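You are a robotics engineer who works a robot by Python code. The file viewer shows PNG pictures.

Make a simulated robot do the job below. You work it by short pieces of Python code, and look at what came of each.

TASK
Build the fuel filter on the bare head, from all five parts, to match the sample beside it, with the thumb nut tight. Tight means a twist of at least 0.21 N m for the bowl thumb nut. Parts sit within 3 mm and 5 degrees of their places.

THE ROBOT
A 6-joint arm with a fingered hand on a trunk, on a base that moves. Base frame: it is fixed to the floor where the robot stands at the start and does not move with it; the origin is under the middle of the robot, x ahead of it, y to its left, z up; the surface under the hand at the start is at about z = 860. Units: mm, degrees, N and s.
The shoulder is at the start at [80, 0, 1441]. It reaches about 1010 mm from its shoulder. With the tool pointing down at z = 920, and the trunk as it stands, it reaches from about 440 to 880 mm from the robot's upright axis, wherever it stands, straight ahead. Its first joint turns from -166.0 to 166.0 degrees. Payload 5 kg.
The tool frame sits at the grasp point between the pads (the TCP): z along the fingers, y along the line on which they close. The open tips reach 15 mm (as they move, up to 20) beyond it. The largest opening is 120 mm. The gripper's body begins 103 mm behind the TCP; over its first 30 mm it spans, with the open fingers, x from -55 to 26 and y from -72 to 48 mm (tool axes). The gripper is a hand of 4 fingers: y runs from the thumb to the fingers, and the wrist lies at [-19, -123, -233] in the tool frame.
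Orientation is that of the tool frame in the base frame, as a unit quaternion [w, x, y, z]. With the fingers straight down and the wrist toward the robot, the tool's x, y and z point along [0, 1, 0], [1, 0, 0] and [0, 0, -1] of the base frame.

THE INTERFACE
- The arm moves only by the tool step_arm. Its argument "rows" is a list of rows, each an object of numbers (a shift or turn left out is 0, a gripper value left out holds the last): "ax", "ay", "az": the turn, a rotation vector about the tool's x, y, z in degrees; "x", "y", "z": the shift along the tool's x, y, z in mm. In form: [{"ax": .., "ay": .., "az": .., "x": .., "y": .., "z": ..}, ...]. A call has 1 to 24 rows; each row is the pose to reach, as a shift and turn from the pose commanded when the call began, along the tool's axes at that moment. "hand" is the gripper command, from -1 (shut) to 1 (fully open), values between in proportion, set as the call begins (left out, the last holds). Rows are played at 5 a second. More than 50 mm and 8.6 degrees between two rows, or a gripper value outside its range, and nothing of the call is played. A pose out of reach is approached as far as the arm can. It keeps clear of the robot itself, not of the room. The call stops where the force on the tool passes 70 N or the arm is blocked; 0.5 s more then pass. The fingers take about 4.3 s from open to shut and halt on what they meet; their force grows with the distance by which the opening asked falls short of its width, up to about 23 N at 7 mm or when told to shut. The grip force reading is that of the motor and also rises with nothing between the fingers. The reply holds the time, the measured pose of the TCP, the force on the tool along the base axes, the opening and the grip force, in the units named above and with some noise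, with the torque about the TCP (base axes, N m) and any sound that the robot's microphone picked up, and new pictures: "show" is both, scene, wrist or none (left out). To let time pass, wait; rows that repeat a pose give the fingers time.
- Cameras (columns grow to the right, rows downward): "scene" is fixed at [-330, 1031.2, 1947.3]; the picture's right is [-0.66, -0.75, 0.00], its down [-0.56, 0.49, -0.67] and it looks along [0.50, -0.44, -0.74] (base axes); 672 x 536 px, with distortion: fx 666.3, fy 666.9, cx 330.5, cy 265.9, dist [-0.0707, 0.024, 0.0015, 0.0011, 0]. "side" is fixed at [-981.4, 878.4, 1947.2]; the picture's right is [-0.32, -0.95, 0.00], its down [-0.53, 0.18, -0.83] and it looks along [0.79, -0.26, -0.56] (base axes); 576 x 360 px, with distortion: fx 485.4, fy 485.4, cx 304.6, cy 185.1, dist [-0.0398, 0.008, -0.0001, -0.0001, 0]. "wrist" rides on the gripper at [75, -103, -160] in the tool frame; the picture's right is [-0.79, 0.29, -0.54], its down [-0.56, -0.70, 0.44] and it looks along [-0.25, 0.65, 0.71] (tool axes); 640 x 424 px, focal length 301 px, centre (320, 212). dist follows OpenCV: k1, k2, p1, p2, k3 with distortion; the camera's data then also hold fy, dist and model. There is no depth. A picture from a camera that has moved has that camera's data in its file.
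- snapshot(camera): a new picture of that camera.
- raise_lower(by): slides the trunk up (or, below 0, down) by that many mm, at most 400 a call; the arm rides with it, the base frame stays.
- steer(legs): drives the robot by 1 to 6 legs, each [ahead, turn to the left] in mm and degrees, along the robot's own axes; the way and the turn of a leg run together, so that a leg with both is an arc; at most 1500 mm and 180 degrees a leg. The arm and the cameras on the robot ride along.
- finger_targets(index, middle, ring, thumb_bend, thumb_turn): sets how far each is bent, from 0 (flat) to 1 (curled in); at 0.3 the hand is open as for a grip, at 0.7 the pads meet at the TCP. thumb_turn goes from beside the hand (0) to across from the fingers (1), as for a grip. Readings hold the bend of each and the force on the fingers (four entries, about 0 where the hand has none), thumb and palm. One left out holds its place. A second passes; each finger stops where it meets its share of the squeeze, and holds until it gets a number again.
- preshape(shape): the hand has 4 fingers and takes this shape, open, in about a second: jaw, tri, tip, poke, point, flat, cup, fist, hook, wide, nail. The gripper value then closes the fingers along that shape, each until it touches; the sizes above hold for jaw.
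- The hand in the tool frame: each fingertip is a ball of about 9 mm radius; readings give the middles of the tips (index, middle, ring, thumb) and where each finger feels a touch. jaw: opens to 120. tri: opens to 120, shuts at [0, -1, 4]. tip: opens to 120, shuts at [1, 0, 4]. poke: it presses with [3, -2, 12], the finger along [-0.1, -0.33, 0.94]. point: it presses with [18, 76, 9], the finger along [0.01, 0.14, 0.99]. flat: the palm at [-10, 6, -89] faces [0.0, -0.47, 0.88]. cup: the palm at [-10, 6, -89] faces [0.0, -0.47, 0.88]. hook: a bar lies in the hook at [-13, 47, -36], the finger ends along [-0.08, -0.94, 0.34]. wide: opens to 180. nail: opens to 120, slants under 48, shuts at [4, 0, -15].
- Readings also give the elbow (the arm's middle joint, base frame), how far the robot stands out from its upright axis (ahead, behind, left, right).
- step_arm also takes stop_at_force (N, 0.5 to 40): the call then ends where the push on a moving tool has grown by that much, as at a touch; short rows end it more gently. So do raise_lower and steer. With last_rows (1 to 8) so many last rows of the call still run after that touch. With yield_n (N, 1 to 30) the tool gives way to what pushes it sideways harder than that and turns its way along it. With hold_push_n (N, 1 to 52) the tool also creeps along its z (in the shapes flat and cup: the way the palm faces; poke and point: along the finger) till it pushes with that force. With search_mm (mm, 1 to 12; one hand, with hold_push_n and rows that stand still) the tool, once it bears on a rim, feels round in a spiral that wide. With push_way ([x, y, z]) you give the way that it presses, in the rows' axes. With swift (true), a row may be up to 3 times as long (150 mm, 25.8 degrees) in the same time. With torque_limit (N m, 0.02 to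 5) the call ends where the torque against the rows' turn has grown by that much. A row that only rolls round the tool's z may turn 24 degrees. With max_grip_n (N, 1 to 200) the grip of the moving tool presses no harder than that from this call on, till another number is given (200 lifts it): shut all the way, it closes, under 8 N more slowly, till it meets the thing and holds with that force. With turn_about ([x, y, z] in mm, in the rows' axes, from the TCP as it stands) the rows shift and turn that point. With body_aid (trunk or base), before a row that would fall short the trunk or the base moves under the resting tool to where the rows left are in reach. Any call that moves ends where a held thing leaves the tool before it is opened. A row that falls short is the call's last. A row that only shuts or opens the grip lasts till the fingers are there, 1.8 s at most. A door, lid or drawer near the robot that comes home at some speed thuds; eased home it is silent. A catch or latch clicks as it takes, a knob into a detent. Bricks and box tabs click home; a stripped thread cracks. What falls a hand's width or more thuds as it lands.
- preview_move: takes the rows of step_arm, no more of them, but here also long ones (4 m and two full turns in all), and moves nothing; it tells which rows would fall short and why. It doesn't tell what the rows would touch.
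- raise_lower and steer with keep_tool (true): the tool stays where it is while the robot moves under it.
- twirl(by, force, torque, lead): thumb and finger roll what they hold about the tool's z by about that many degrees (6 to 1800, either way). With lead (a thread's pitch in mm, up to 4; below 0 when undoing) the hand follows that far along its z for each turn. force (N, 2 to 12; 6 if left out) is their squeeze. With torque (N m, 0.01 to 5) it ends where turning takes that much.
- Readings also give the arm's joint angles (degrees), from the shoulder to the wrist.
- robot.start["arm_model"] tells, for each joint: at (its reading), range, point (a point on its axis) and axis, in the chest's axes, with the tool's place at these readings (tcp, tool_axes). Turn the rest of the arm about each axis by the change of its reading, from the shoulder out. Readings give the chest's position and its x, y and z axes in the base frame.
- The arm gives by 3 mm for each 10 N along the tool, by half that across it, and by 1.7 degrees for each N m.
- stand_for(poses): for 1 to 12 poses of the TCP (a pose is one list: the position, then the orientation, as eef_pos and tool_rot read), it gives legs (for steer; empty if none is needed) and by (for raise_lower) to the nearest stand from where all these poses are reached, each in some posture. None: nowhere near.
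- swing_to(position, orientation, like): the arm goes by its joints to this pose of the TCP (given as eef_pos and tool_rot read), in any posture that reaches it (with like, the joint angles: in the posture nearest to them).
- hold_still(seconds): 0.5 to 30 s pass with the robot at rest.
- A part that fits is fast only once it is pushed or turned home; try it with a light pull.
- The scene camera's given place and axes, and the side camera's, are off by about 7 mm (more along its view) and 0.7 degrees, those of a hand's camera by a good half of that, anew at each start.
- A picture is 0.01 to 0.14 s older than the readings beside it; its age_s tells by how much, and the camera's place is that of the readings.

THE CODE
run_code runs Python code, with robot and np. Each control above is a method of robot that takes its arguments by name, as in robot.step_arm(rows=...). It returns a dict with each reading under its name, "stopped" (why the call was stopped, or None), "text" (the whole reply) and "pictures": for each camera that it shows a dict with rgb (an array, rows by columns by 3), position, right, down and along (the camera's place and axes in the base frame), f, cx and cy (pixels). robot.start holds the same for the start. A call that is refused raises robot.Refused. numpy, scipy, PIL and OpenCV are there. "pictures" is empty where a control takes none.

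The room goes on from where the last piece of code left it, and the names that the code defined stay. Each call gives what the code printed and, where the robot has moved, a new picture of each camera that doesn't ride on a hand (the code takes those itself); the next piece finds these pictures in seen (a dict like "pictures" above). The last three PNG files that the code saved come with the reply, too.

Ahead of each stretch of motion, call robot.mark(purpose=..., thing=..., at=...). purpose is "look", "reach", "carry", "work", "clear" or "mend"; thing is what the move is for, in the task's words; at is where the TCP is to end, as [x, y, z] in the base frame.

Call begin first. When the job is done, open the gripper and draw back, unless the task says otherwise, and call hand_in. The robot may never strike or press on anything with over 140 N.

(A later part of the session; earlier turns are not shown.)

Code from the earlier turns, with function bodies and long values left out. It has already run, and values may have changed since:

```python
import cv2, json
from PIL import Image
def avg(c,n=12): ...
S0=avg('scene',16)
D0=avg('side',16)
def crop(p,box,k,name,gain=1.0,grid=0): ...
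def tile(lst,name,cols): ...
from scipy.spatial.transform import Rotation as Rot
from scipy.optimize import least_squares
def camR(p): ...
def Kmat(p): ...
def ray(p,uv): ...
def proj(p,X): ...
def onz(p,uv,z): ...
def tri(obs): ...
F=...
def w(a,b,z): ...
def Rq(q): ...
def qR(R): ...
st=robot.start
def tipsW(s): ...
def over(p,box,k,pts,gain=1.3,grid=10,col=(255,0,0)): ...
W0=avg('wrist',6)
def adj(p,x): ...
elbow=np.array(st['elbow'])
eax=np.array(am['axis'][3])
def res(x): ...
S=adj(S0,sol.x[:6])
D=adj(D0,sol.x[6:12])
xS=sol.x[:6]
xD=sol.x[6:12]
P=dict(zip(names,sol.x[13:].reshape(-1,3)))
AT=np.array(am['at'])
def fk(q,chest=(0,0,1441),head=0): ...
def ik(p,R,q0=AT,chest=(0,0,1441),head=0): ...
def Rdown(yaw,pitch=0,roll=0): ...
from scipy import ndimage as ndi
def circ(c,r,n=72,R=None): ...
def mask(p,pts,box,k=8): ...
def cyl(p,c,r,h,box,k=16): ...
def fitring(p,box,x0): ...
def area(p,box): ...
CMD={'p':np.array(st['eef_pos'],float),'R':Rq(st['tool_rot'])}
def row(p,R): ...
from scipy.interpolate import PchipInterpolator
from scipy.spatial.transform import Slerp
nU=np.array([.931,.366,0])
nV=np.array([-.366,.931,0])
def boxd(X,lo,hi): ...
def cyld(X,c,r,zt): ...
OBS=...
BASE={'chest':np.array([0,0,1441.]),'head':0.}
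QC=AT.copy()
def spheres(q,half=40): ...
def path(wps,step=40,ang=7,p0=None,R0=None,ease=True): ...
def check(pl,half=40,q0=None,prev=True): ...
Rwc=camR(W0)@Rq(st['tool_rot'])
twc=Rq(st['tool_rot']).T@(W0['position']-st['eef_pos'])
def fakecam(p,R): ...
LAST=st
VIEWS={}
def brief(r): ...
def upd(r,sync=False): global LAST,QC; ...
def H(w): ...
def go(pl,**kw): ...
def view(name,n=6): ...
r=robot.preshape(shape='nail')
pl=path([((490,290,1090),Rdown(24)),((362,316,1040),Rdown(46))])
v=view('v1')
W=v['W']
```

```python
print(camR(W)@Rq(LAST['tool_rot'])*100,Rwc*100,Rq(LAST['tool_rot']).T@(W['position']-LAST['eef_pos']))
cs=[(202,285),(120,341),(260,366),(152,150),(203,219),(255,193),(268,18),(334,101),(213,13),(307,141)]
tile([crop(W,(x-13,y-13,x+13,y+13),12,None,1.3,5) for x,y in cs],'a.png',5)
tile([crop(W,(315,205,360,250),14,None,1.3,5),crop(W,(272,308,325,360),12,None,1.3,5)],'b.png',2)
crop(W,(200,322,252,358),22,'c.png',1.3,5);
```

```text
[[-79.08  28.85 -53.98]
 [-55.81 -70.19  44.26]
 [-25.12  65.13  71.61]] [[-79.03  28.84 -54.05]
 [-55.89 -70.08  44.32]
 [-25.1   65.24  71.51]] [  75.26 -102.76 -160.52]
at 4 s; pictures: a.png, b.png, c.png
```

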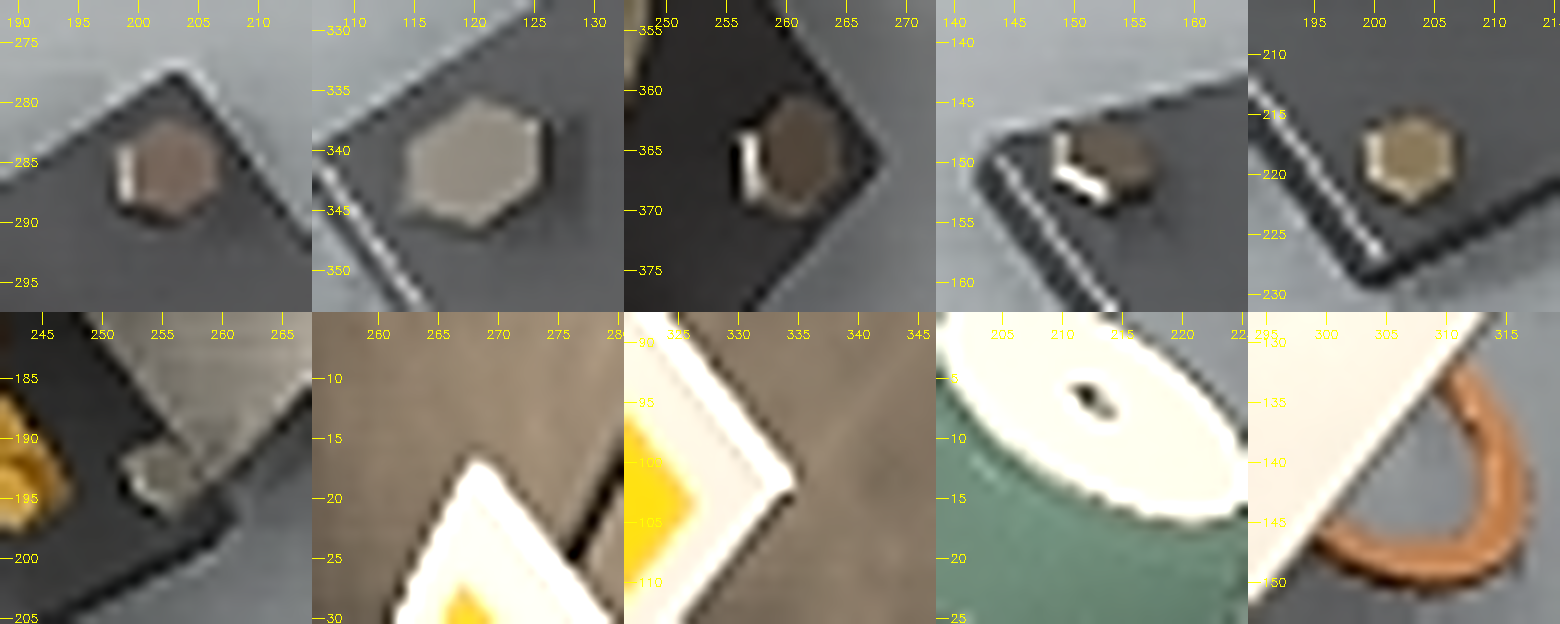

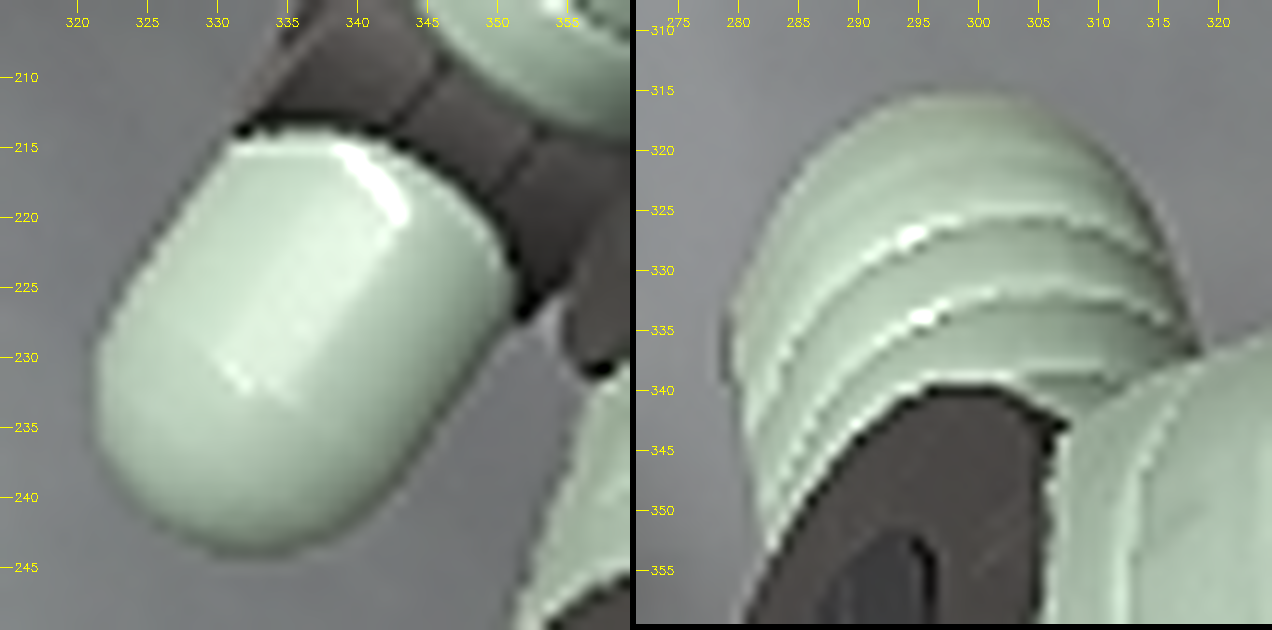

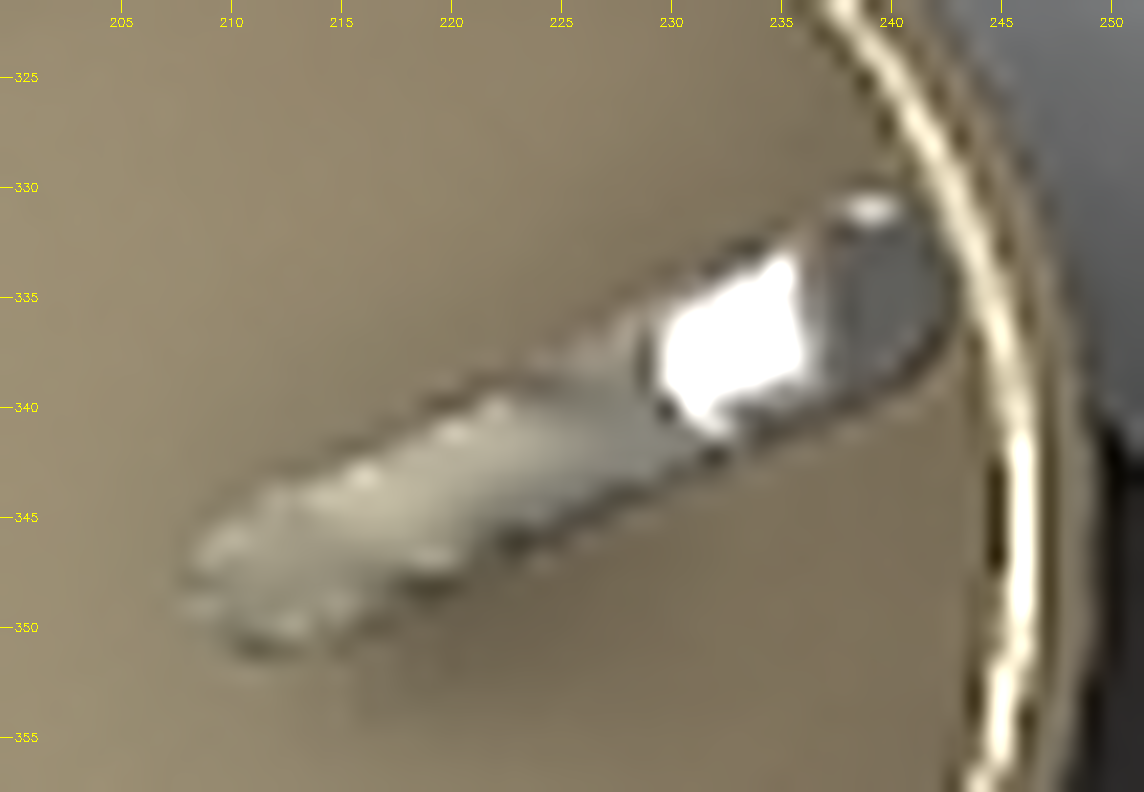

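```python
VIEWS['v0']={'W':W0,'S':S0,'D':D0,'r':st}
RWC=Rot.from_matrix([camR(VIEWS[k]['W'])@Rq(VIEWS[k]['r']['tool_rot']) for k in VIEWS]).mean().as_matrix();TWC=np.array([75,-103,-160.])
def toolpose(vn,dx=np.zeros(6)):
    v=VIEWS[vn];R=Rot.from_matrix([Rq(v['r']['tool_rot']),camR(v['W']).T@RWC]).mean().as_matrix()
    return np.array(v['r']['eef_pos'])+dx[3:],Rot.from_rotvec(np.radians(dx[:3])).as_matrix()@R
def toolcam(xw):
    q={'f':301.4,'cx':320.,'cy':212.,'position':TWC};q['right'],q['down'],q['along']=RWC;return adj(q,xw)
def wcam(vn,xw=None,dx=None):
    xw=XW if xw is None else xw;dx=DX.get(vn,np.zeros(6)) if dx is None else dx
    p,R=toolpose(vn,dx);c=toolcam(xw);q=dict(VIEWS[vn]['W']);q['right'],q['down'],q['along']=camR(c)@R.T;q['position']=p+R@c['position'];return q
WO={'v1':{'scr1':(202.8,285.5),'scr2':(120.2,340.8),'scr7':(261.1,365.3),'scr5':(152.9,149.7),'scr6':(203.3,218.4),'card1':(268,16.8),'card2':(334,102),
'bowltop':(212.4,6.9),'stud':(239.2,335.2),'floor':(211.3,347.8),'samplenut':(242.3,104.3)}}
TO={'v0':{0:(328,205.5),1:(349,220.5)},'v1':{0:(332.5,232.6),3:(298,332)}}
FO=[('v0','S',0,(271.5,69.5)),('v0','S',1,(279.3,66.0)),('v0','S',2,(286.8,60.6)),('v0','S',3,(315,94.5)),('v0','D',0,(306.2,86.8)),('v0','D',1,(311.2,86.3)),('v0','D',3,(319.9,100.3)),
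('v1','S',0,(357.2,199.6)),('v1','S',3,(395.8,201.2)),('v1','D',0,(324.6,158.6)),('v1','D',3,(344.8,163.5))]
def samp(I,uv): return np.stack([ndi.map_coordinates(I[...,c],[uv[...,1],uv[...,0]],order=3,mode='nearest') for c in range(3)],-1)
def edges(cam,pts,wt,rng=2.5,keep=None,mode='grad'):
    uv=proj(cam,pts);t=np.roll(uv,-1,0)-np.roll(uv,1,0);n=np.c_[t[:,1],-t[:,0]];n/=np.linalg.norm(n,axis=1)[:,None]
    n*=np.sign(((uv-uv.mean(0))*n).sum(1))[:,None];s=np.arange(-rng,rng+.01,.1)
    pr=samp(cam['f32'],uv[:,None]+s[None,:,None]*n[:,None])@np.array(wt,float)
    g=np.gradient(pr,axis=1) if mode=='grad' else pr
    e=uv+s[g.argmax(1)][:,None]*n
    return e if keep is None else e[keep(uv)]
CO=[] # (view,circle name,edge px)
CIRC={'disc':('disc',21.6),'groove':('floor',29.5)}
XW=np.zeros(6);DX={};ZT=860.
P['floor']=P['headc'].copy();P['scr7']=P['scr1']+P['scr3']-P['scr2']
EXTRA=lambda P,zt,rad:[]
def rays(c,uv):
    n=np.c_[(uv[:,0]-c['cx'])/c['f'],(uv[:,1]-c['cy'])/c['f'],np.ones(len(uv))];return n@camR(c)
def onzs(c,uv,z):
    d=rays(c,np.array(uv,float));return c['position']+d*((z-c['position'][2])/d[:,2])[:,None]
def bundle(verbose=True):
    global XW,DX,xS,xD,S,D,ZT
    nm=list(P);vs=[k for k in VIEWS if k in WO or k in TO or any(c[0]==k for c in CO)];cn=list(CIRC)
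    def un(x):
        i=19;dx=dict(zip(vs,x[i:i+6*len(vs)].reshape(-1,6)));i+=6*len(vs);rad=dict(zip(cn,x[i:i+len(cn)]));i+=len(cn)
        return x[:6],x[6:12],x[12:18],x[18],dx,rad,dict(zip(nm,x[i:].reshape(-1,3)))
    def res(x,show=False):
        a,b,w,zt,dx,rad,Q=un(x);S=adj(S0,a);D=adj(D0,b);X=np.array([Q[k] for k in F])
        r=[(proj(S,X)-[F[k][0] for k in F])/.3,(proj(D,X)-[F[k][1] for k in F])/.3]
        for y in (a,b): r+=[y[:3]/.5,y[3:]/np.array([5,5,10])]
        r+=[w[:3]/.5,w[3:]/5]
        cams={k:wcam(k,w,dx[k]) for k in vs};tp={k:toolpose(k,dx[k]) for k in vs};tc=toolcam(w)
        for k in vs: r+=[dx[k][:3]/.08,dx[k][3:]/.4]
        for vn,c,i,uv in FO: r.append((proj(S if c=='S' else D,tp[vn][0]+tp[vn][1]@VIEWS[vn]['r']['fingertips'][i])[0]-uv)/.6)
        for vn,o in WO.items():
            e=proj(cams[vn],[Q[k] for k in o])-list(o.values());r.append(e/.45)
            if show: print(vn,dict(zip(o,np.round(e,1).tolist())))
        for vn,o in TO.items():
            e=proj(tc,[VIEWS[vn]['r']['fingertips'][i] for i in o])-list(o.values());r.append(e/.9)
            if show: print(vn,'tips',np.round(e,1).tolist())
        for vn,c,e in CO:
            C=Q[CIRC[c][0]];d=np.linalg.norm(onzs(cams[vn],e,C[2])-C,axis=1)-rad[c];r.append(d/.25*np.sqrt(6/len(e)))
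            if show: print(vn,c,round(d.mean(),2),round(d.std(),2))
        r.append([(zt-860)/6,(Q['gasket'][2]-zt-2),(Q['disc'][2]-zt-.5)/.4,Q['tabBL'][2]-zt])
        r.append([(Q[k][2]-Q['scr1'][2])/.3 for k in Q if k.startswith('scr')])
        r+=[(Q['stud']-Q['floor'])[:2]/.1,(Q['headc']-Q['floor'])[:2]/.1,np.cross(Q['elb']-elbow,eax)/1.5,EXTRA(Q,zt,rad)]
        return np.concatenate([np.ravel(a) for a in r])
    x0=np.concatenate([xS,xD,XW,[ZT]]+[DX.get(k,np.zeros(6)) for k in vs]+[[CIRC[c][1] for c in cn]]+[P[k] for k in nm])
    s=least_squares(res,x0,loss='soft_l1',f_scale=2,max_nfev=12)
    xS,xD,XW,ZT,DX,rad,Q=un(s.x);P.update(Q);S=adj(S0,xS);D=adj(D0,xD)
    for c in cn: CIRC[c]=(CIRC[c][0],rad[c])
    res(s.x,verbose);print('cost',s.cost,'XW',XW,'ZT',ZT,rad);print(DX)
    print({k:np.round(P[k],1).tolist() for k in P if not k.startswith(('scr','card','elb','sign','shelf','tab'))})
bundle()
c=wcam('v1')
CO.append(('v1','disc',edges(c,circ(P['disc'],21.6,48),(0,0,1),4)))
CO.append(('v1','groove',edges(c,circ(P['floor']+[0,0,1],29.5,48),(-1,-1,-1),2.5,lambda uv:uv[:,0]<228,'val')))
P['groove']=P['floor']+[0,0,1];CIRC['groove']=('groove',29.5)
EXTRA=lambda Q,zt,rad:np.r_[(Q['groove']-Q['floor'])[:2]/.1]
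bundle()
```

```text
v1 {'scr1': [-1.0, 0.8], 'scr2': [-0.1, 0.2], 'scr7': [-2.0, 0.2], 'scr5': [-1.5, 0.4], 'scr6': [-2.3, 0.3], 'card1': [1.8, -1.0], 'card2': [1.5, 0.1], 'bowltop': [-0.7, 0.1], 'stud': [2.3, -2.0], 'floor': [0.3, -0.6], 'samplenut': [1.8, 1.5]}
v0 tips [[-0.4, -0.7], [-1.7, -0.6]]
v1 tips [[0.1, -0.5], [2.0, -0.2]]
cost 86.0565845706947 XW [-0.78 -1.55  0.15  1.3  -0.53  0.22] ZT 860.1118398477171 {'disc': np.float64(21.6), 'groove': np.float64(29.5)}
{'v1': array([-0.01,  0.36, -0.01,  0.75, -0.04,  0.32]), 'v0': array([ 0.  , -0.  ,  0.  , -0.03, -0.02,  0.01])}
{'gasket': [580.7, 588.4, 862.0], 'bowltop': [449.3, 788.4, 917.8], 'disc': [265.5, 575.4, 860.8], 'nuttop': [155.7, 793.1, 872.7], 'eltop': [522.2, 214.3, 908.1], 'stud': [328.7, 300.4, 986.3], 'headc': [328.7, 300.4, 919.2], 'samplenut': [388.8, 505.9, 994.7], 'floor': [328.7, 300.4, 918.9]}
v1 {'scr1': [-0.2, 0.3], 'scr2': [0.1, -0.0], 'scr7': [-0.0, 0.1], 'scr5': [-0.4, 0.6], 'scr6': [-0.8, 0.3], 'card1': [0.7, -0.1], 'card2': [0.6, 0.0], 'bowltop': [0.0, 0.1], 'stud': [0.4, -0.4], 'floor': [0.2, 0.0], 'samplenut': [0.3, 0.0]}
v0 tips [[-0.1, -0.7], [-1.0, -0.8]]
v1 tips [[-0.1, -0.2], [0.3, 0.6]]
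v1 disc -0.0 0.28
v1 groove -0.0 0.13
cost 38.17063736930891 XW [-0.28 -0.29 -0.19  6.39 -2.7   0.21] ZT 859.4525571123945 {'disc': np.float64(21.924116302828523), 'groove': np.float64(29.646495847444225)}
{'v1': array([ 0.01, -0.09, -0.02,  1.65,  0.06,  0.35]), 'v0': array([ 0.  , -0.  , -0.  , -0.16, -0.12, -0.04])}
{'gasket': [580.5, 588.3, 861.6], 'bowltop': [448.9, 788.4, 917.3], 'disc': [265.6, 575.1, 859.9], 'nuttop': [155.3, 793.3, 872.5], 'eltop': [521.7, 214.2, 907.8], 'stud': [328.2, 300.1, 985.5], 'headc': [328.2, 300.1, 918.8], 'samplenut': [387.0, 506.6, 996.2], 'floor': [328.2, 300.1, 918.3], 'groove': [328.2, 300.1, 920.1]}
at 4 s; pictures: none, as the robot has not moved
```

```python
import scipy.optimize as so
def least_squares(f,x0,*a,**k):
    if k.get('loss')=='soft_l1':
        x=np.array(x0,float)
        for it in range(5):
            r0=f(x);Jm=np.array([(f(x+1e-3*e)-r0)/1e-3 for e in np.eye(len(x))]).T
            wv=(1+(r0/2.5)**2)**-.25 if it>0 else np.ones(len(r0))
            d=np.linalg.lstsq(Jm*wv[:,None],-r0*wv,rcond=None)[0];x+=d
            if np.abs(d).max()<.03 and it>0: break
        return so.OptimizeResult(x=x,cost=.5*np.sum(f(x)**2))
    return so.least_squares(f,x0,*a,**k)
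bundle()
YD=66
pl=path([((290,420,1020),Rdown(58)),((262,520,960),Rdown(YD)),((P['disc'][0],P['disc'][1],885),Rdown(YD))]);check(pl,half=25)
go(pl,hand=H(24))
v=view('v2');c=wcam('v2')
tile([over(c,(0,0,640,424),2,np.vstack([tipsW(LAST),circ(P['disc'],21.9,24),P['bowltop'],P['nuttop']]),grid=50)],'a.png',1)
tile([over(c,(250,215,370,350),8,np.vstack([tipsW(LAST),circ(P['disc'],21.9,24)]),grid=10)],'b.png',1)
```

```text
v1 {'scr1': [-0.1, 0.2], 'scr2': [0.2, -0.1], 'scr7': [-0.0, 0.0], 'scr5': [-0.3, 0.4], 'scr6': [-0.6, 0.1], 'card1': [0.3, -0.1], 'card2': [0.4, -0.1], 'bowltop': [0.1, -0.1], 'stud': [0.2, -0.3], 'floor': [0.0, 0.1], 'samplenut': [0.0, 0.0]}
v0 tips [[0.1, -0.1], [-0.9, -0.3]]
v1 tips [[-0.3, 0.4], [-0.3, 0.3]]
v1 disc -0.0 0.27
v1 groove -0.0 0.15
cost 29.840194894553722 XW [-0.12  0.2  -0.16  8.36 -3.83 -1.45] ZT 859.9404132310698 {'disc': np.float64(21.999942661814302), 'groove': np.float64(29.96663883548862)}
{'v1': array([ 0.01,  0.01, -0.01,  0.31,  0.08,  0.15]), 'v0': array([ 0.  , -0.  ,  0.01, -0.16, -0.04, -0.1 ])}
{'gasket': [576.3, 589.6, 862.0], 'bowltop': [444.7, 789.7, 916.6], 'disc': [260.9, 575.6, 860.5], 'nuttop': [150.0, 793.8, 872.6], 'eltop': [519.5, 214.0, 908.4], 'stud': [325.7, 299.7, 986.3], 'headc': [325.7, 299.8, 919.1], 'samplenut': [383.9, 507.1, 996.4], 'floor': [325.7, 299.8, 916.3], 'groove': [325.7, 299.7, 918.5]}
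rows 11 ikerr 0.0 qmin [ -71.66    2.42    0.     91.8    -3.68 -103.27    0.34] qmax [-48.12  14.9    0.   137.84  -0.32 -69.88   5.88]
{'sample': (12, 'hand', [279.0, 450.0, 1008.0]), 'stud': (38, 'hand', [349.0, 331.0, 1039.0])}
every row is in reach
meas-cmd [ 0.42  0.75 -0.3 ] [ 0.09 -0.14  0.1 ]
{'stopped': None, 'time_s': 6.2, 'eef_pos': [261.3, 576.3, 884.7], 'force': [-1.1, 0.0, 0.5], 'torque': [0.01, -0.01, 0.02], 'grip_width': 24.3, 'gripper_force': 0.0, 'finger forces': [0.1, 0.0, 0.1, 0.0, 0.1, 0.0], 'fingertips': [[4.0, 21.9, -15.1], [-11.9, -3.7, -55.2], [-33.0, -8.2, -65.1], [3.4, -22.1, -15.7]], 'joint angles': [-71.8, 14.7, 0.0, 92.0, -3.7, -69.8, 5.8], 'chest position': [-0.9, 0.8, 1440.8]}
EXTRA {"joints allow a turn about the tool's z of": [120.0, -120.0]}
at 6 s; pictures: scene, side, a.png, b.png
```

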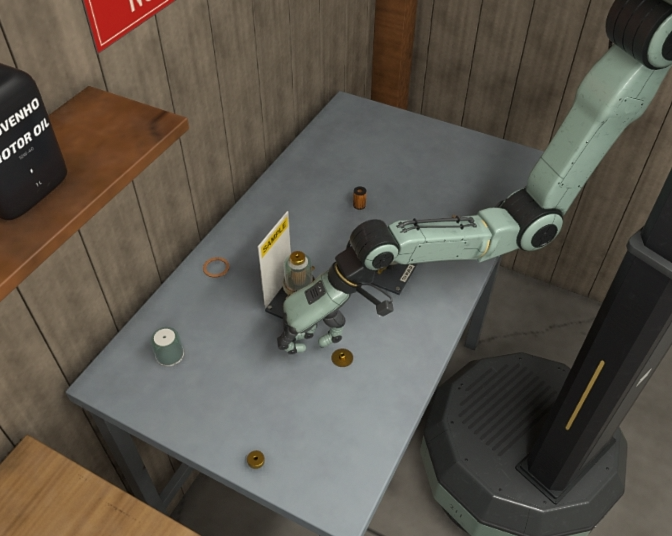

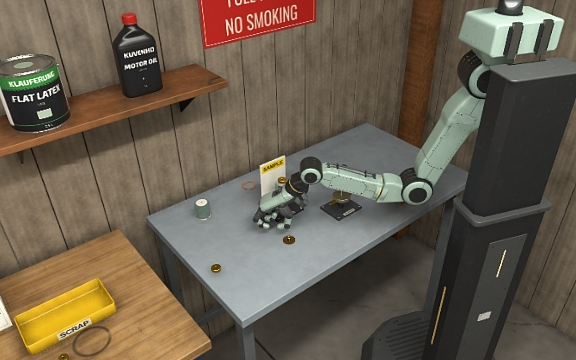

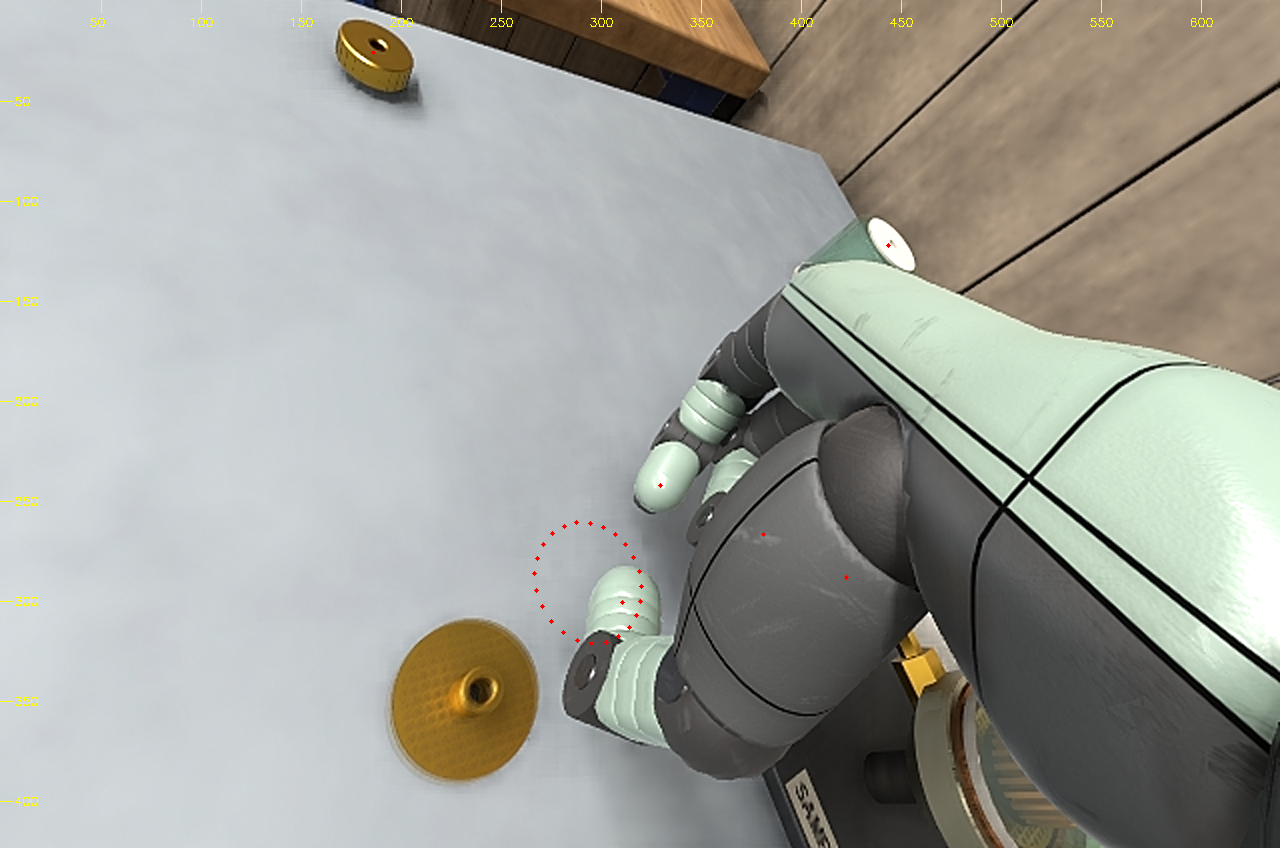

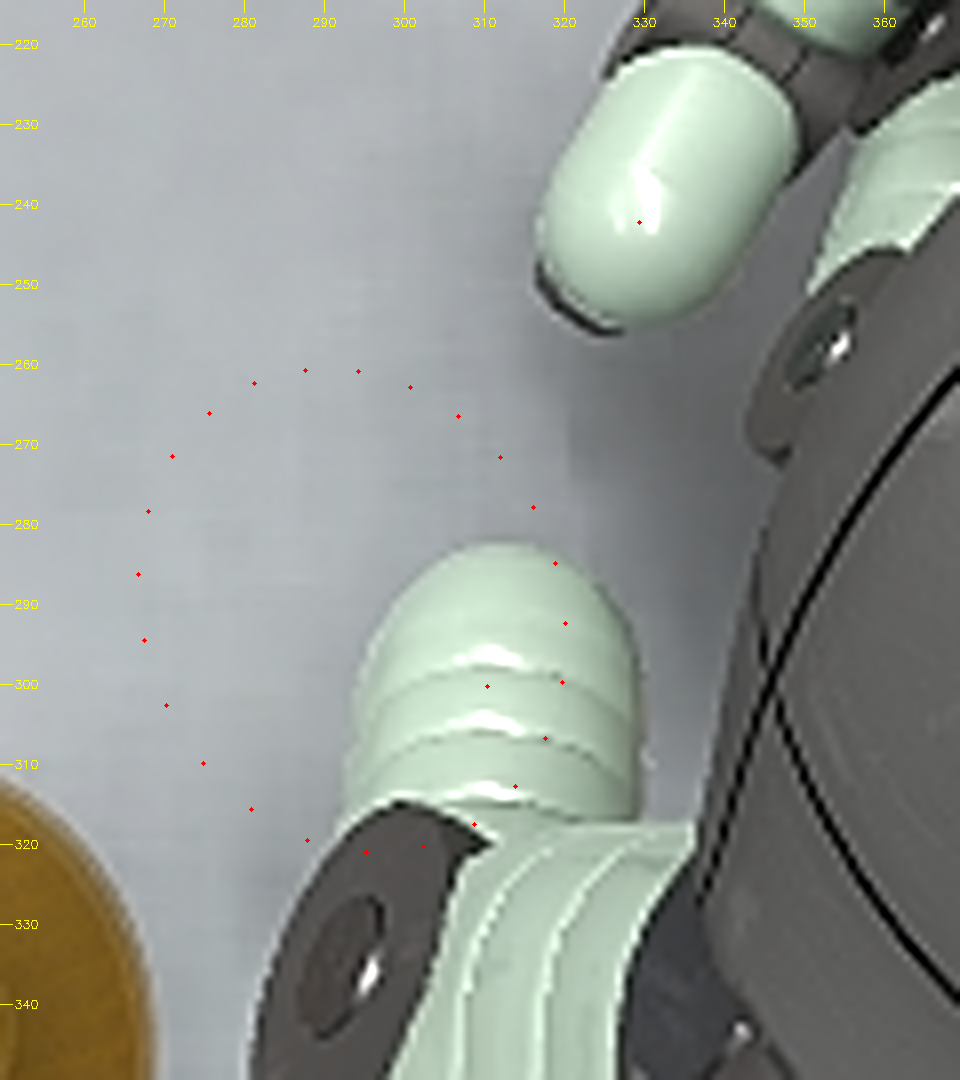

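```python
for i in range(3):
    p=robot.snapshot(camera='wrist')['pictures']['wrist'];a=p['rgb'].astype(float)[280:424,150:280]
    m=(a[...,0]-a[...,2])>50;print(np.array(ndi.center_of_mass(m))[::-1]+[150,280],m.sum())
v=view('v2');c=wcam('v2')
d0=onz(c,(232,350),860.5);print(d0,onz(S,(342.5,357.5),860.5))
tile([over(c,(180,295,285,405),7,circ(d0,22,24),grid=10),crop(c,(155,0,225,65),11,None,1.4,5)],'a.png',2)
tile([crop(c,(425,98,465,138),12,None,1.,5),over(adj(v['S'],xS),(275,315,360,375),9,tipsW(LAST))],'b.png',2)
Image.fromarray(np.clip(np.abs(v['S']['f32']-S0['f32'])*3,0,255).astype(np.uint8)).save('c.png')
```

```text
[228.96 352.44] 4497
[229.   352.41] 4537
[229.02 352.38] 4540
[218.24 535.3  860.5 ] [214.31 534.5  860.5 ]
at 6 s; pictures: a.png, b.png, c.png
```

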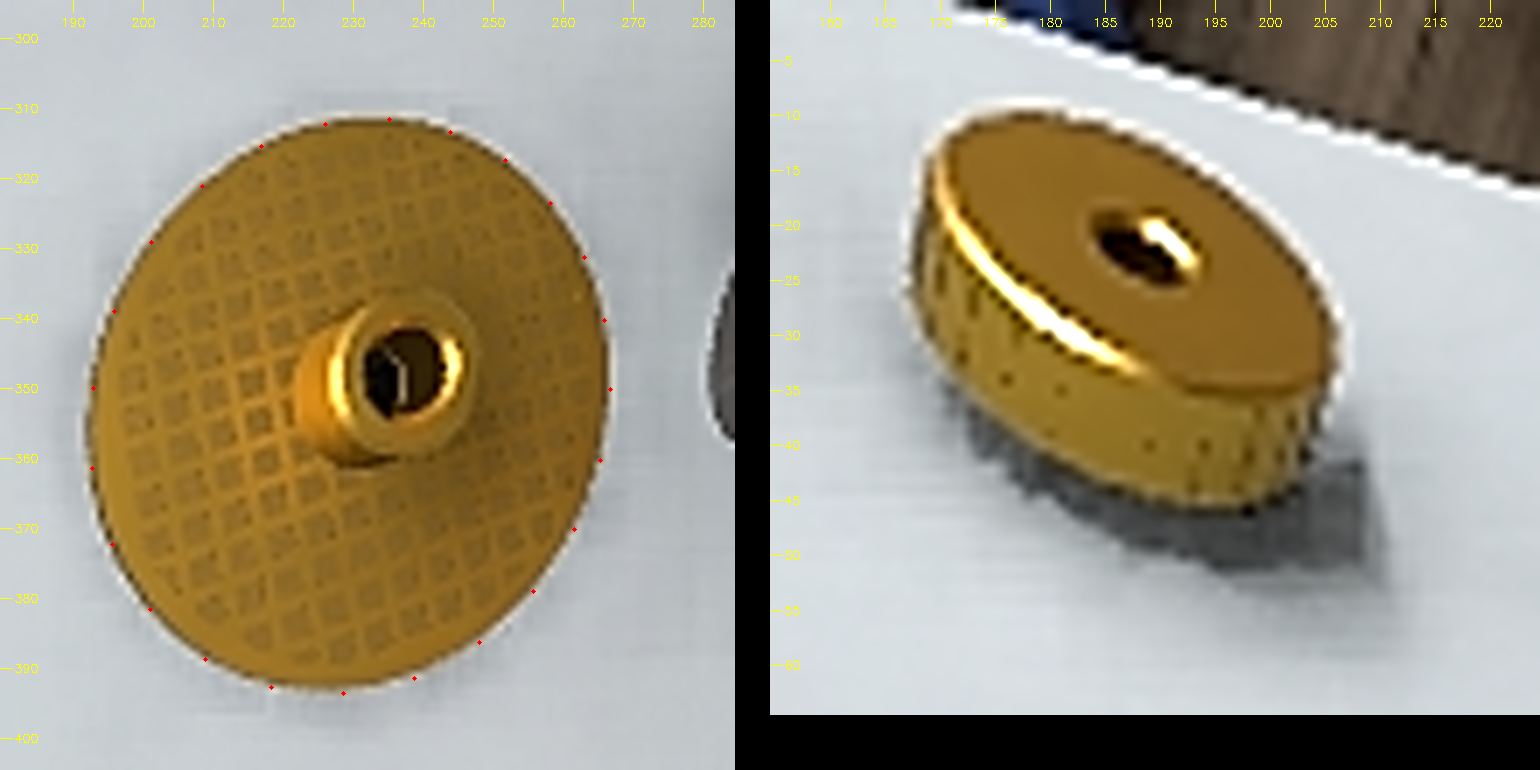

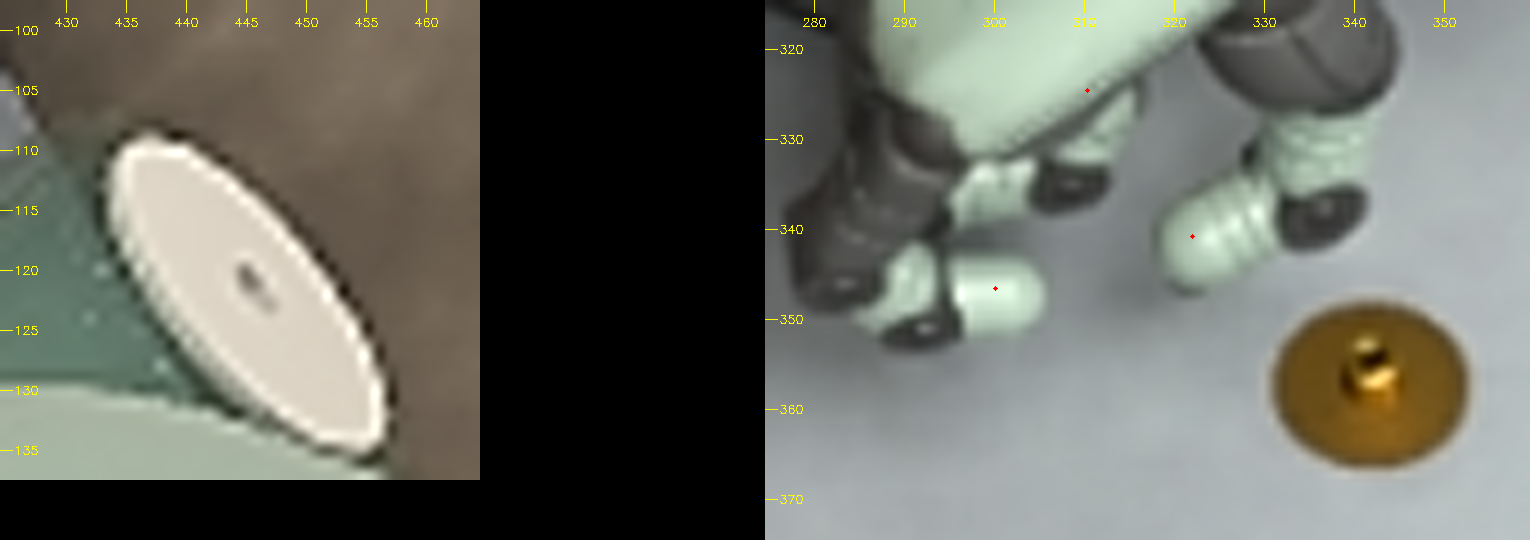

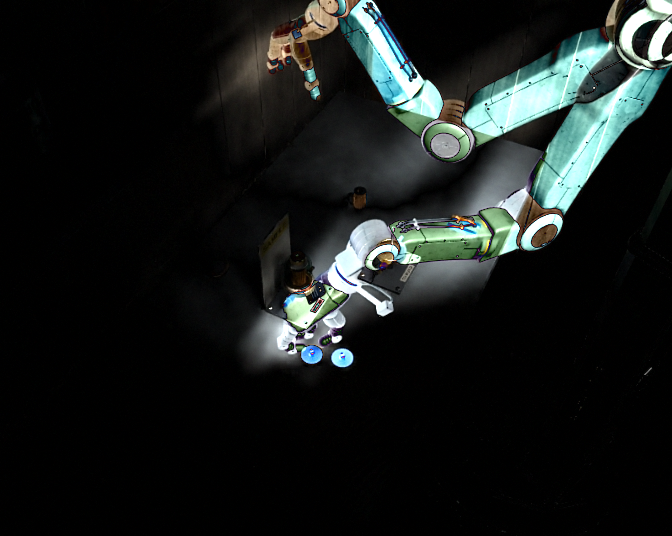

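```python
def blobc(p,box):
    e=cv2.fitEllipse(area(p,box).astype(np.float32));return tuple(e[0])
F['disc2']=(blobc(v['S'],(328,345,357,371)),blobc(v['D'],(279,233,300,248)));print(F['disc2'],blobc(S0,(295,339,328,369)),blobc(D0,(263,226,284,241)))
P['disc2']=d0.copy();CIRC['disc2']=('disc2',22.)
WO['v2']={'nuttop':(188.2,22.3),'bowltop':(445.6,121.5)};TO['v2']={0:(329,243.2),3:(311.5,299)}
FO+=[('v2','S',0,(301.3,347.3)),('v2','S',3,(322.8,342))]
CO.append(('v2','disc2',edges(c,circ(d0,22,48),(0,0,1),3)))
EXTRA=lambda Q,zt,rad:np.r_[(Q['groove']-Q['floor'])[:2]/.1,(Q['disc2'][2]-Q['disc'][2])/.1,(rad['disc']-rad['disc2'])/.15]
bundle();c=wcam('v2')
for h in (7,8,9,10): print(h,onz(c,(238.2,347.8),ZT+h)-P['disc2'],onz(wcam('v1'),(82.3,120.3),ZT+h)-P['disc'])
tile([over(c,(210,325,260,372),14,np.vstack([circ(P['disc2']+[0,0,8.5],6,24),circ(P['disc2']+[0,0,8.5],3.3,16)]),grid=10),over(wcam('v1'),(65,108,100,140),20,np.vstack([circ(P['disc']+[0,0,8.5],6,24),circ(P['disc']+[0,0,.5],6,24),circ(P['disc']+[0,0,8.5],3.3,16)]),grid=10)],'a.png',2)
```

```text
((341.8084716796875, 357.35784912109375), (288.5259704589844, 239.58248901367188)) (311.23876953125, 353.9899597167969) (273.33380126953125, 233.6773223876953)
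v1 {'scr1': [-0.1, 0.2], 'scr2': [0.2, -0.1], 'scr7': [0.0, -0.0], 'scr5': [-0.3, 0.5], 'scr6': [-0.6, 0.1], 'card1': [0.4, -0.2], 'card2': [0.4, -0.1], 'bowltop': [0.1, -0.2], 'stud': [0.3, -0.4], 'floor': [0.0, 0.1], 'samplenut': [0.1, 0.0]}
v2 {'nuttop': [-0.1, 0.1], 'bowltop': [-0.2, 0.1]}
v0 tips [[0.0, -0.1], [-1.0, -0.4]]
v1 tips [[-0.2, 0.3], [0.1, 0.5]]
v2 tips [[0.4, -1.1], [-0.8, 1.4]]
v1 disc 0.03 0.28
v1 groove -0.0 0.15
v2 disc2 -0.03 0.12
cost 37.62294410916972 XW [-0.19  0.05 -0.26  7.78 -3.53 -1.14] ZT 860.6547627049601 {'disc': np.float64(21.949933261807864), 'groove': np.float64(29.880762226178206), 'disc2': np.float64(21.882117376193598)}
{'v1': array([ 0.02, -0.01, -0.03,  0.79,  0.28,  0.31]), 'v0': array([ 0.  , -0.  , -0.  , -0.22, -0.18, -0.05]), 'v2': array([-0.03,  0.01,  0.01, -0.34, -0.07, -0.21])}
{'gasket': [577.8, 589.2, 862.7], 'bowltop': [446.2, 789.3, 918.3], 'disc': [262.5, 576.0, 861.2], 'nuttop': [151.1, 794.5, 875.8], 'eltop': [520.1, 214.3, 908.4], 'stud': [326.3, 300.4, 986.4], 'headc': [326.3, 300.4, 919.5], 'samplenut': [384.9, 507.2, 997.0], 'floor': [326.3, 300.4, 916.9], 'groove': [326.3, 300.4, 919.1], 'disc2': [217.3, 535.5, 861.2]}
7 [1.54 0.28 6.49] [0.2  3.28 6.49]
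8 [1.2  0.16 7.49] [0.14 2.43 7.49]
9 [0.85 0.04 8.49] [0.09 1.58 8.49]
10 [ 0.5  -0.08  9.49] [0.03 0.73 9.49]
at 6 s; pictures: a.png
```

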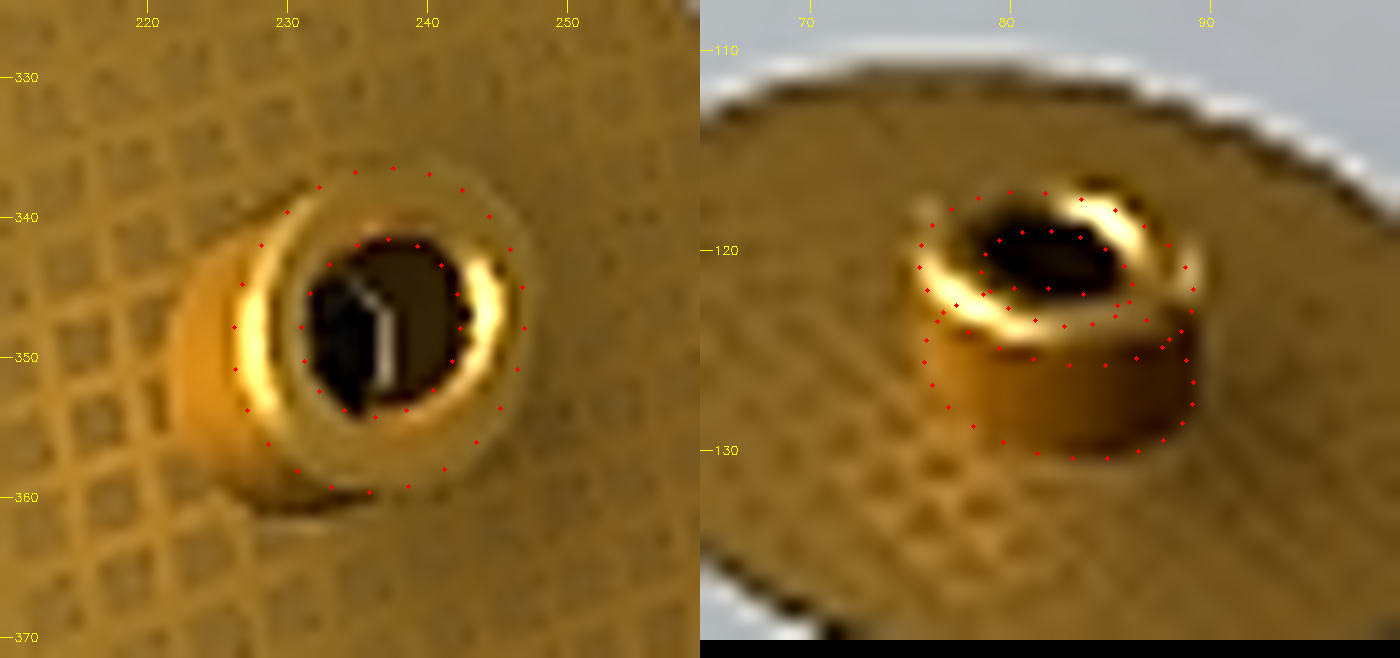

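```python
R=Rdown(YD);g=P['disc2']-R@np.array([3.8,0,0]);g[2]=860.5;g[:2]-=[.3,.5]
robot.mark(purpose='reach',thing='brass screen disc',at=[g[0],g[1],856])
go(path([(g+[4,4,18],R),(g+[0,0,8],R),(g,R)],step=22))
v=view('v3');c=wcam('v3')
tile([over(c,(250,205,380,335),7,np.vstack([tipsW(LAST),circ(P['disc2'],21.9,24),circ(P['disc2']+[0,0,10.3],6,16)]),grid=10),over(adj(v['S'],xS),(305,320,385,380),9,tipsW(LAST))],'a.png',2)
```

```text
meas-cmd [-0.1  -0.75  2.7 ] [ 0.34 -0.07  0.1 ]
{'stopped': None, 'time_s': 7.8, 'eef_pos': [220.4, 532.7, 863.2], 'force': [-0.6, -0.8, 6.8], 'torque': [-0.07, 0.06, 0.03], 'grip_width': 24.6, 'gripper_force': 0.0, 'finger forces': [0.1, 0.0, 0.1, 0.0, 6.8, 0.0], 'fingertips': [[4.0, 21.9, -15.1], [-11.9, -3.7, -55.2], [-33.0, -8.2, -65.1], [2.7, -21.5, -17.8]], 'joint angles': [-75.3, 7.1, 0.0, 98.5, -5.9, -68.8, 9.5], 'chest position': [-1.1, -0.8, 1439.8]}
EXTRA {'touch': [None, None, None, [5.2, -14.0, -8.7]], "joints allow a turn about the tool's z of": [150.0, -150.0]}
at 8 s; pictures: scene, side, a.png
```

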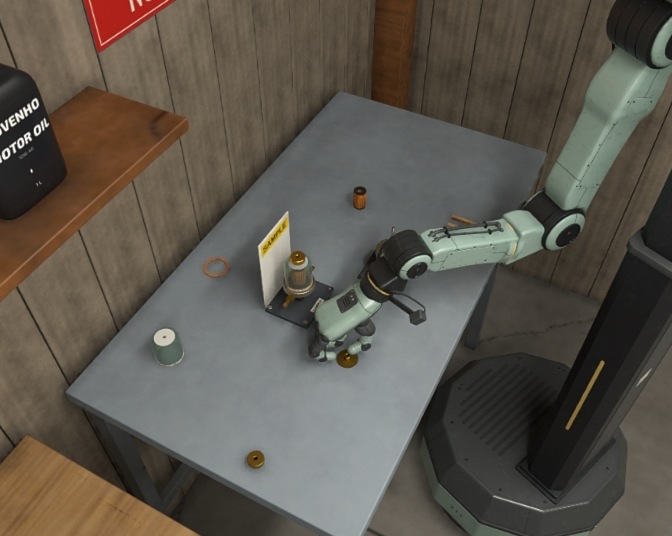

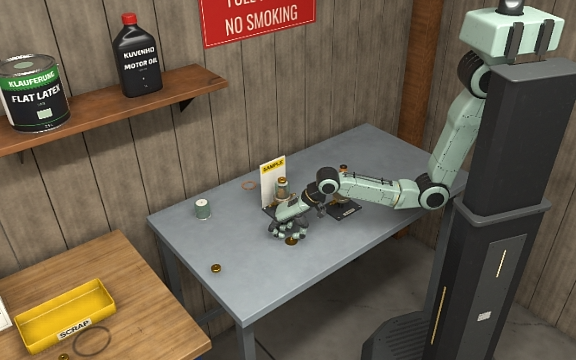

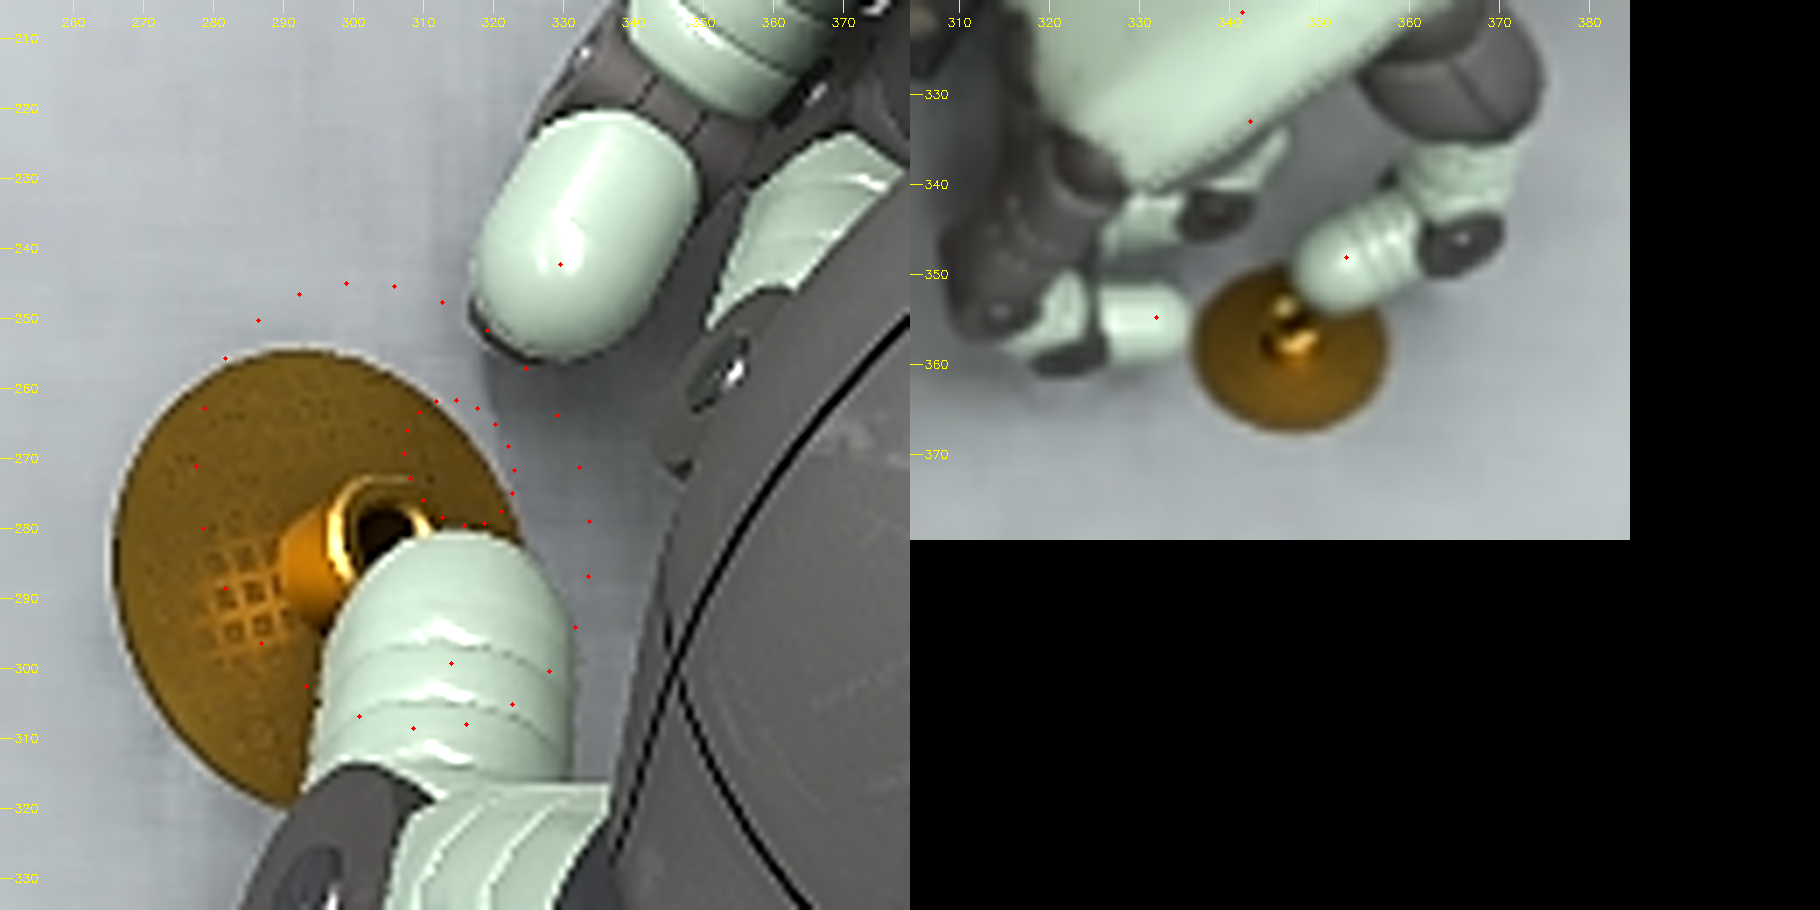

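```python
def fitcirc(c,C,r,wt,keep=None,rng=3,fixr=False,n=72,its=2,mode='grad'):
    C=np.array(C,float)
    for it in range(its):
        e=edges(c,circ(C,r,n),wt,rng if it==0 else 2,keep,mode);Q=onzs(c,e,C[2])[:,:2]
        s=so.least_squares(lambda x:np.linalg.norm(Q-x[:2],axis=1)-(r if fixr else x[2]),[C[0],C[1],r],loss='cauchy',f_scale=.3)
        C[:2]=s.x[:2];r=r if fixr else s.x[2]
    return C,r,np.median(np.abs(s.fun)),e
nof=lambda uv:(uv[:,0]<288)|(uv[:,1]<276)
C,rr,er,e=fitcirc(c,onz(c,(295,286.5),861.2),21.9,(0,0,1),nof,fixr=True);print(C,rr,er,C-P['disc2'])
g=C-R@np.array([3.8,0,0]);g[2]=869;g[:2]-=[.3,.5]
robot.mark(purpose='mend',thing='brass screen disc',at=g.tolist())
go([(CMD['p']+[0,0,9],R),(g,R),(g,R)])
v=view('v4');c=wcam('v4')
C2,rr,er,e=fitcirc(c,C,21.9,(0,0,1),lambda uv:(uv[:,0]<290)|((uv[:,1]<278)&(np.hypot(uv[:,0]-329,uv[:,1]-243)>17)),rng=4);print(C2,rr,er)
tile([over(c,(250,205,380,335),7,np.vstack([tipsW(LAST),circ(C,21.9,24),circ(C+[0,0,10.3],6,16)]),grid=10)],'a.png',1)
```

```text
[209.53 526.88 861.2 ] 21.9 0.13982852152832592 [-7.8  -8.61  0.04]
meas-cmd [ 0.29 -0.03 -1.3 ] [ 0.22 -0.05  0.1 ]
{'stopped': None, 'time_s': 8.8, 'eef_pos': [213.0, 524.8, 867.7], 'force': [-0.2, -0.1, 0.3], 'torque': [0.01, 0.02, 0.01], 'grip_width': 25.2, 'gripper_force': 0.0, 'finger forces': [0.0, 0.1, 0.1, 0.1, 0.1, 0.0], 'fingertips': [[4.0, 21.9, -15.1], [-11.9, -3.7, -55.2], [-33.0, -8.2, -65.1], [3.6, -22.9, -16.1]], 'joint angles': [-76.1, 5.8, 0.0, 101.1, -6.4, -70.2, 10.1], 'chest position': [-0.4, 0.5, 1440.3]}
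EXTRA {"joints allow a turn about the tool's z of": [100.0, -180.0]}
[210.32 527.5  861.2 ] 22.027397498706392 0.12090236988879965
at 9 s; pictures: scene, side, a.png
```

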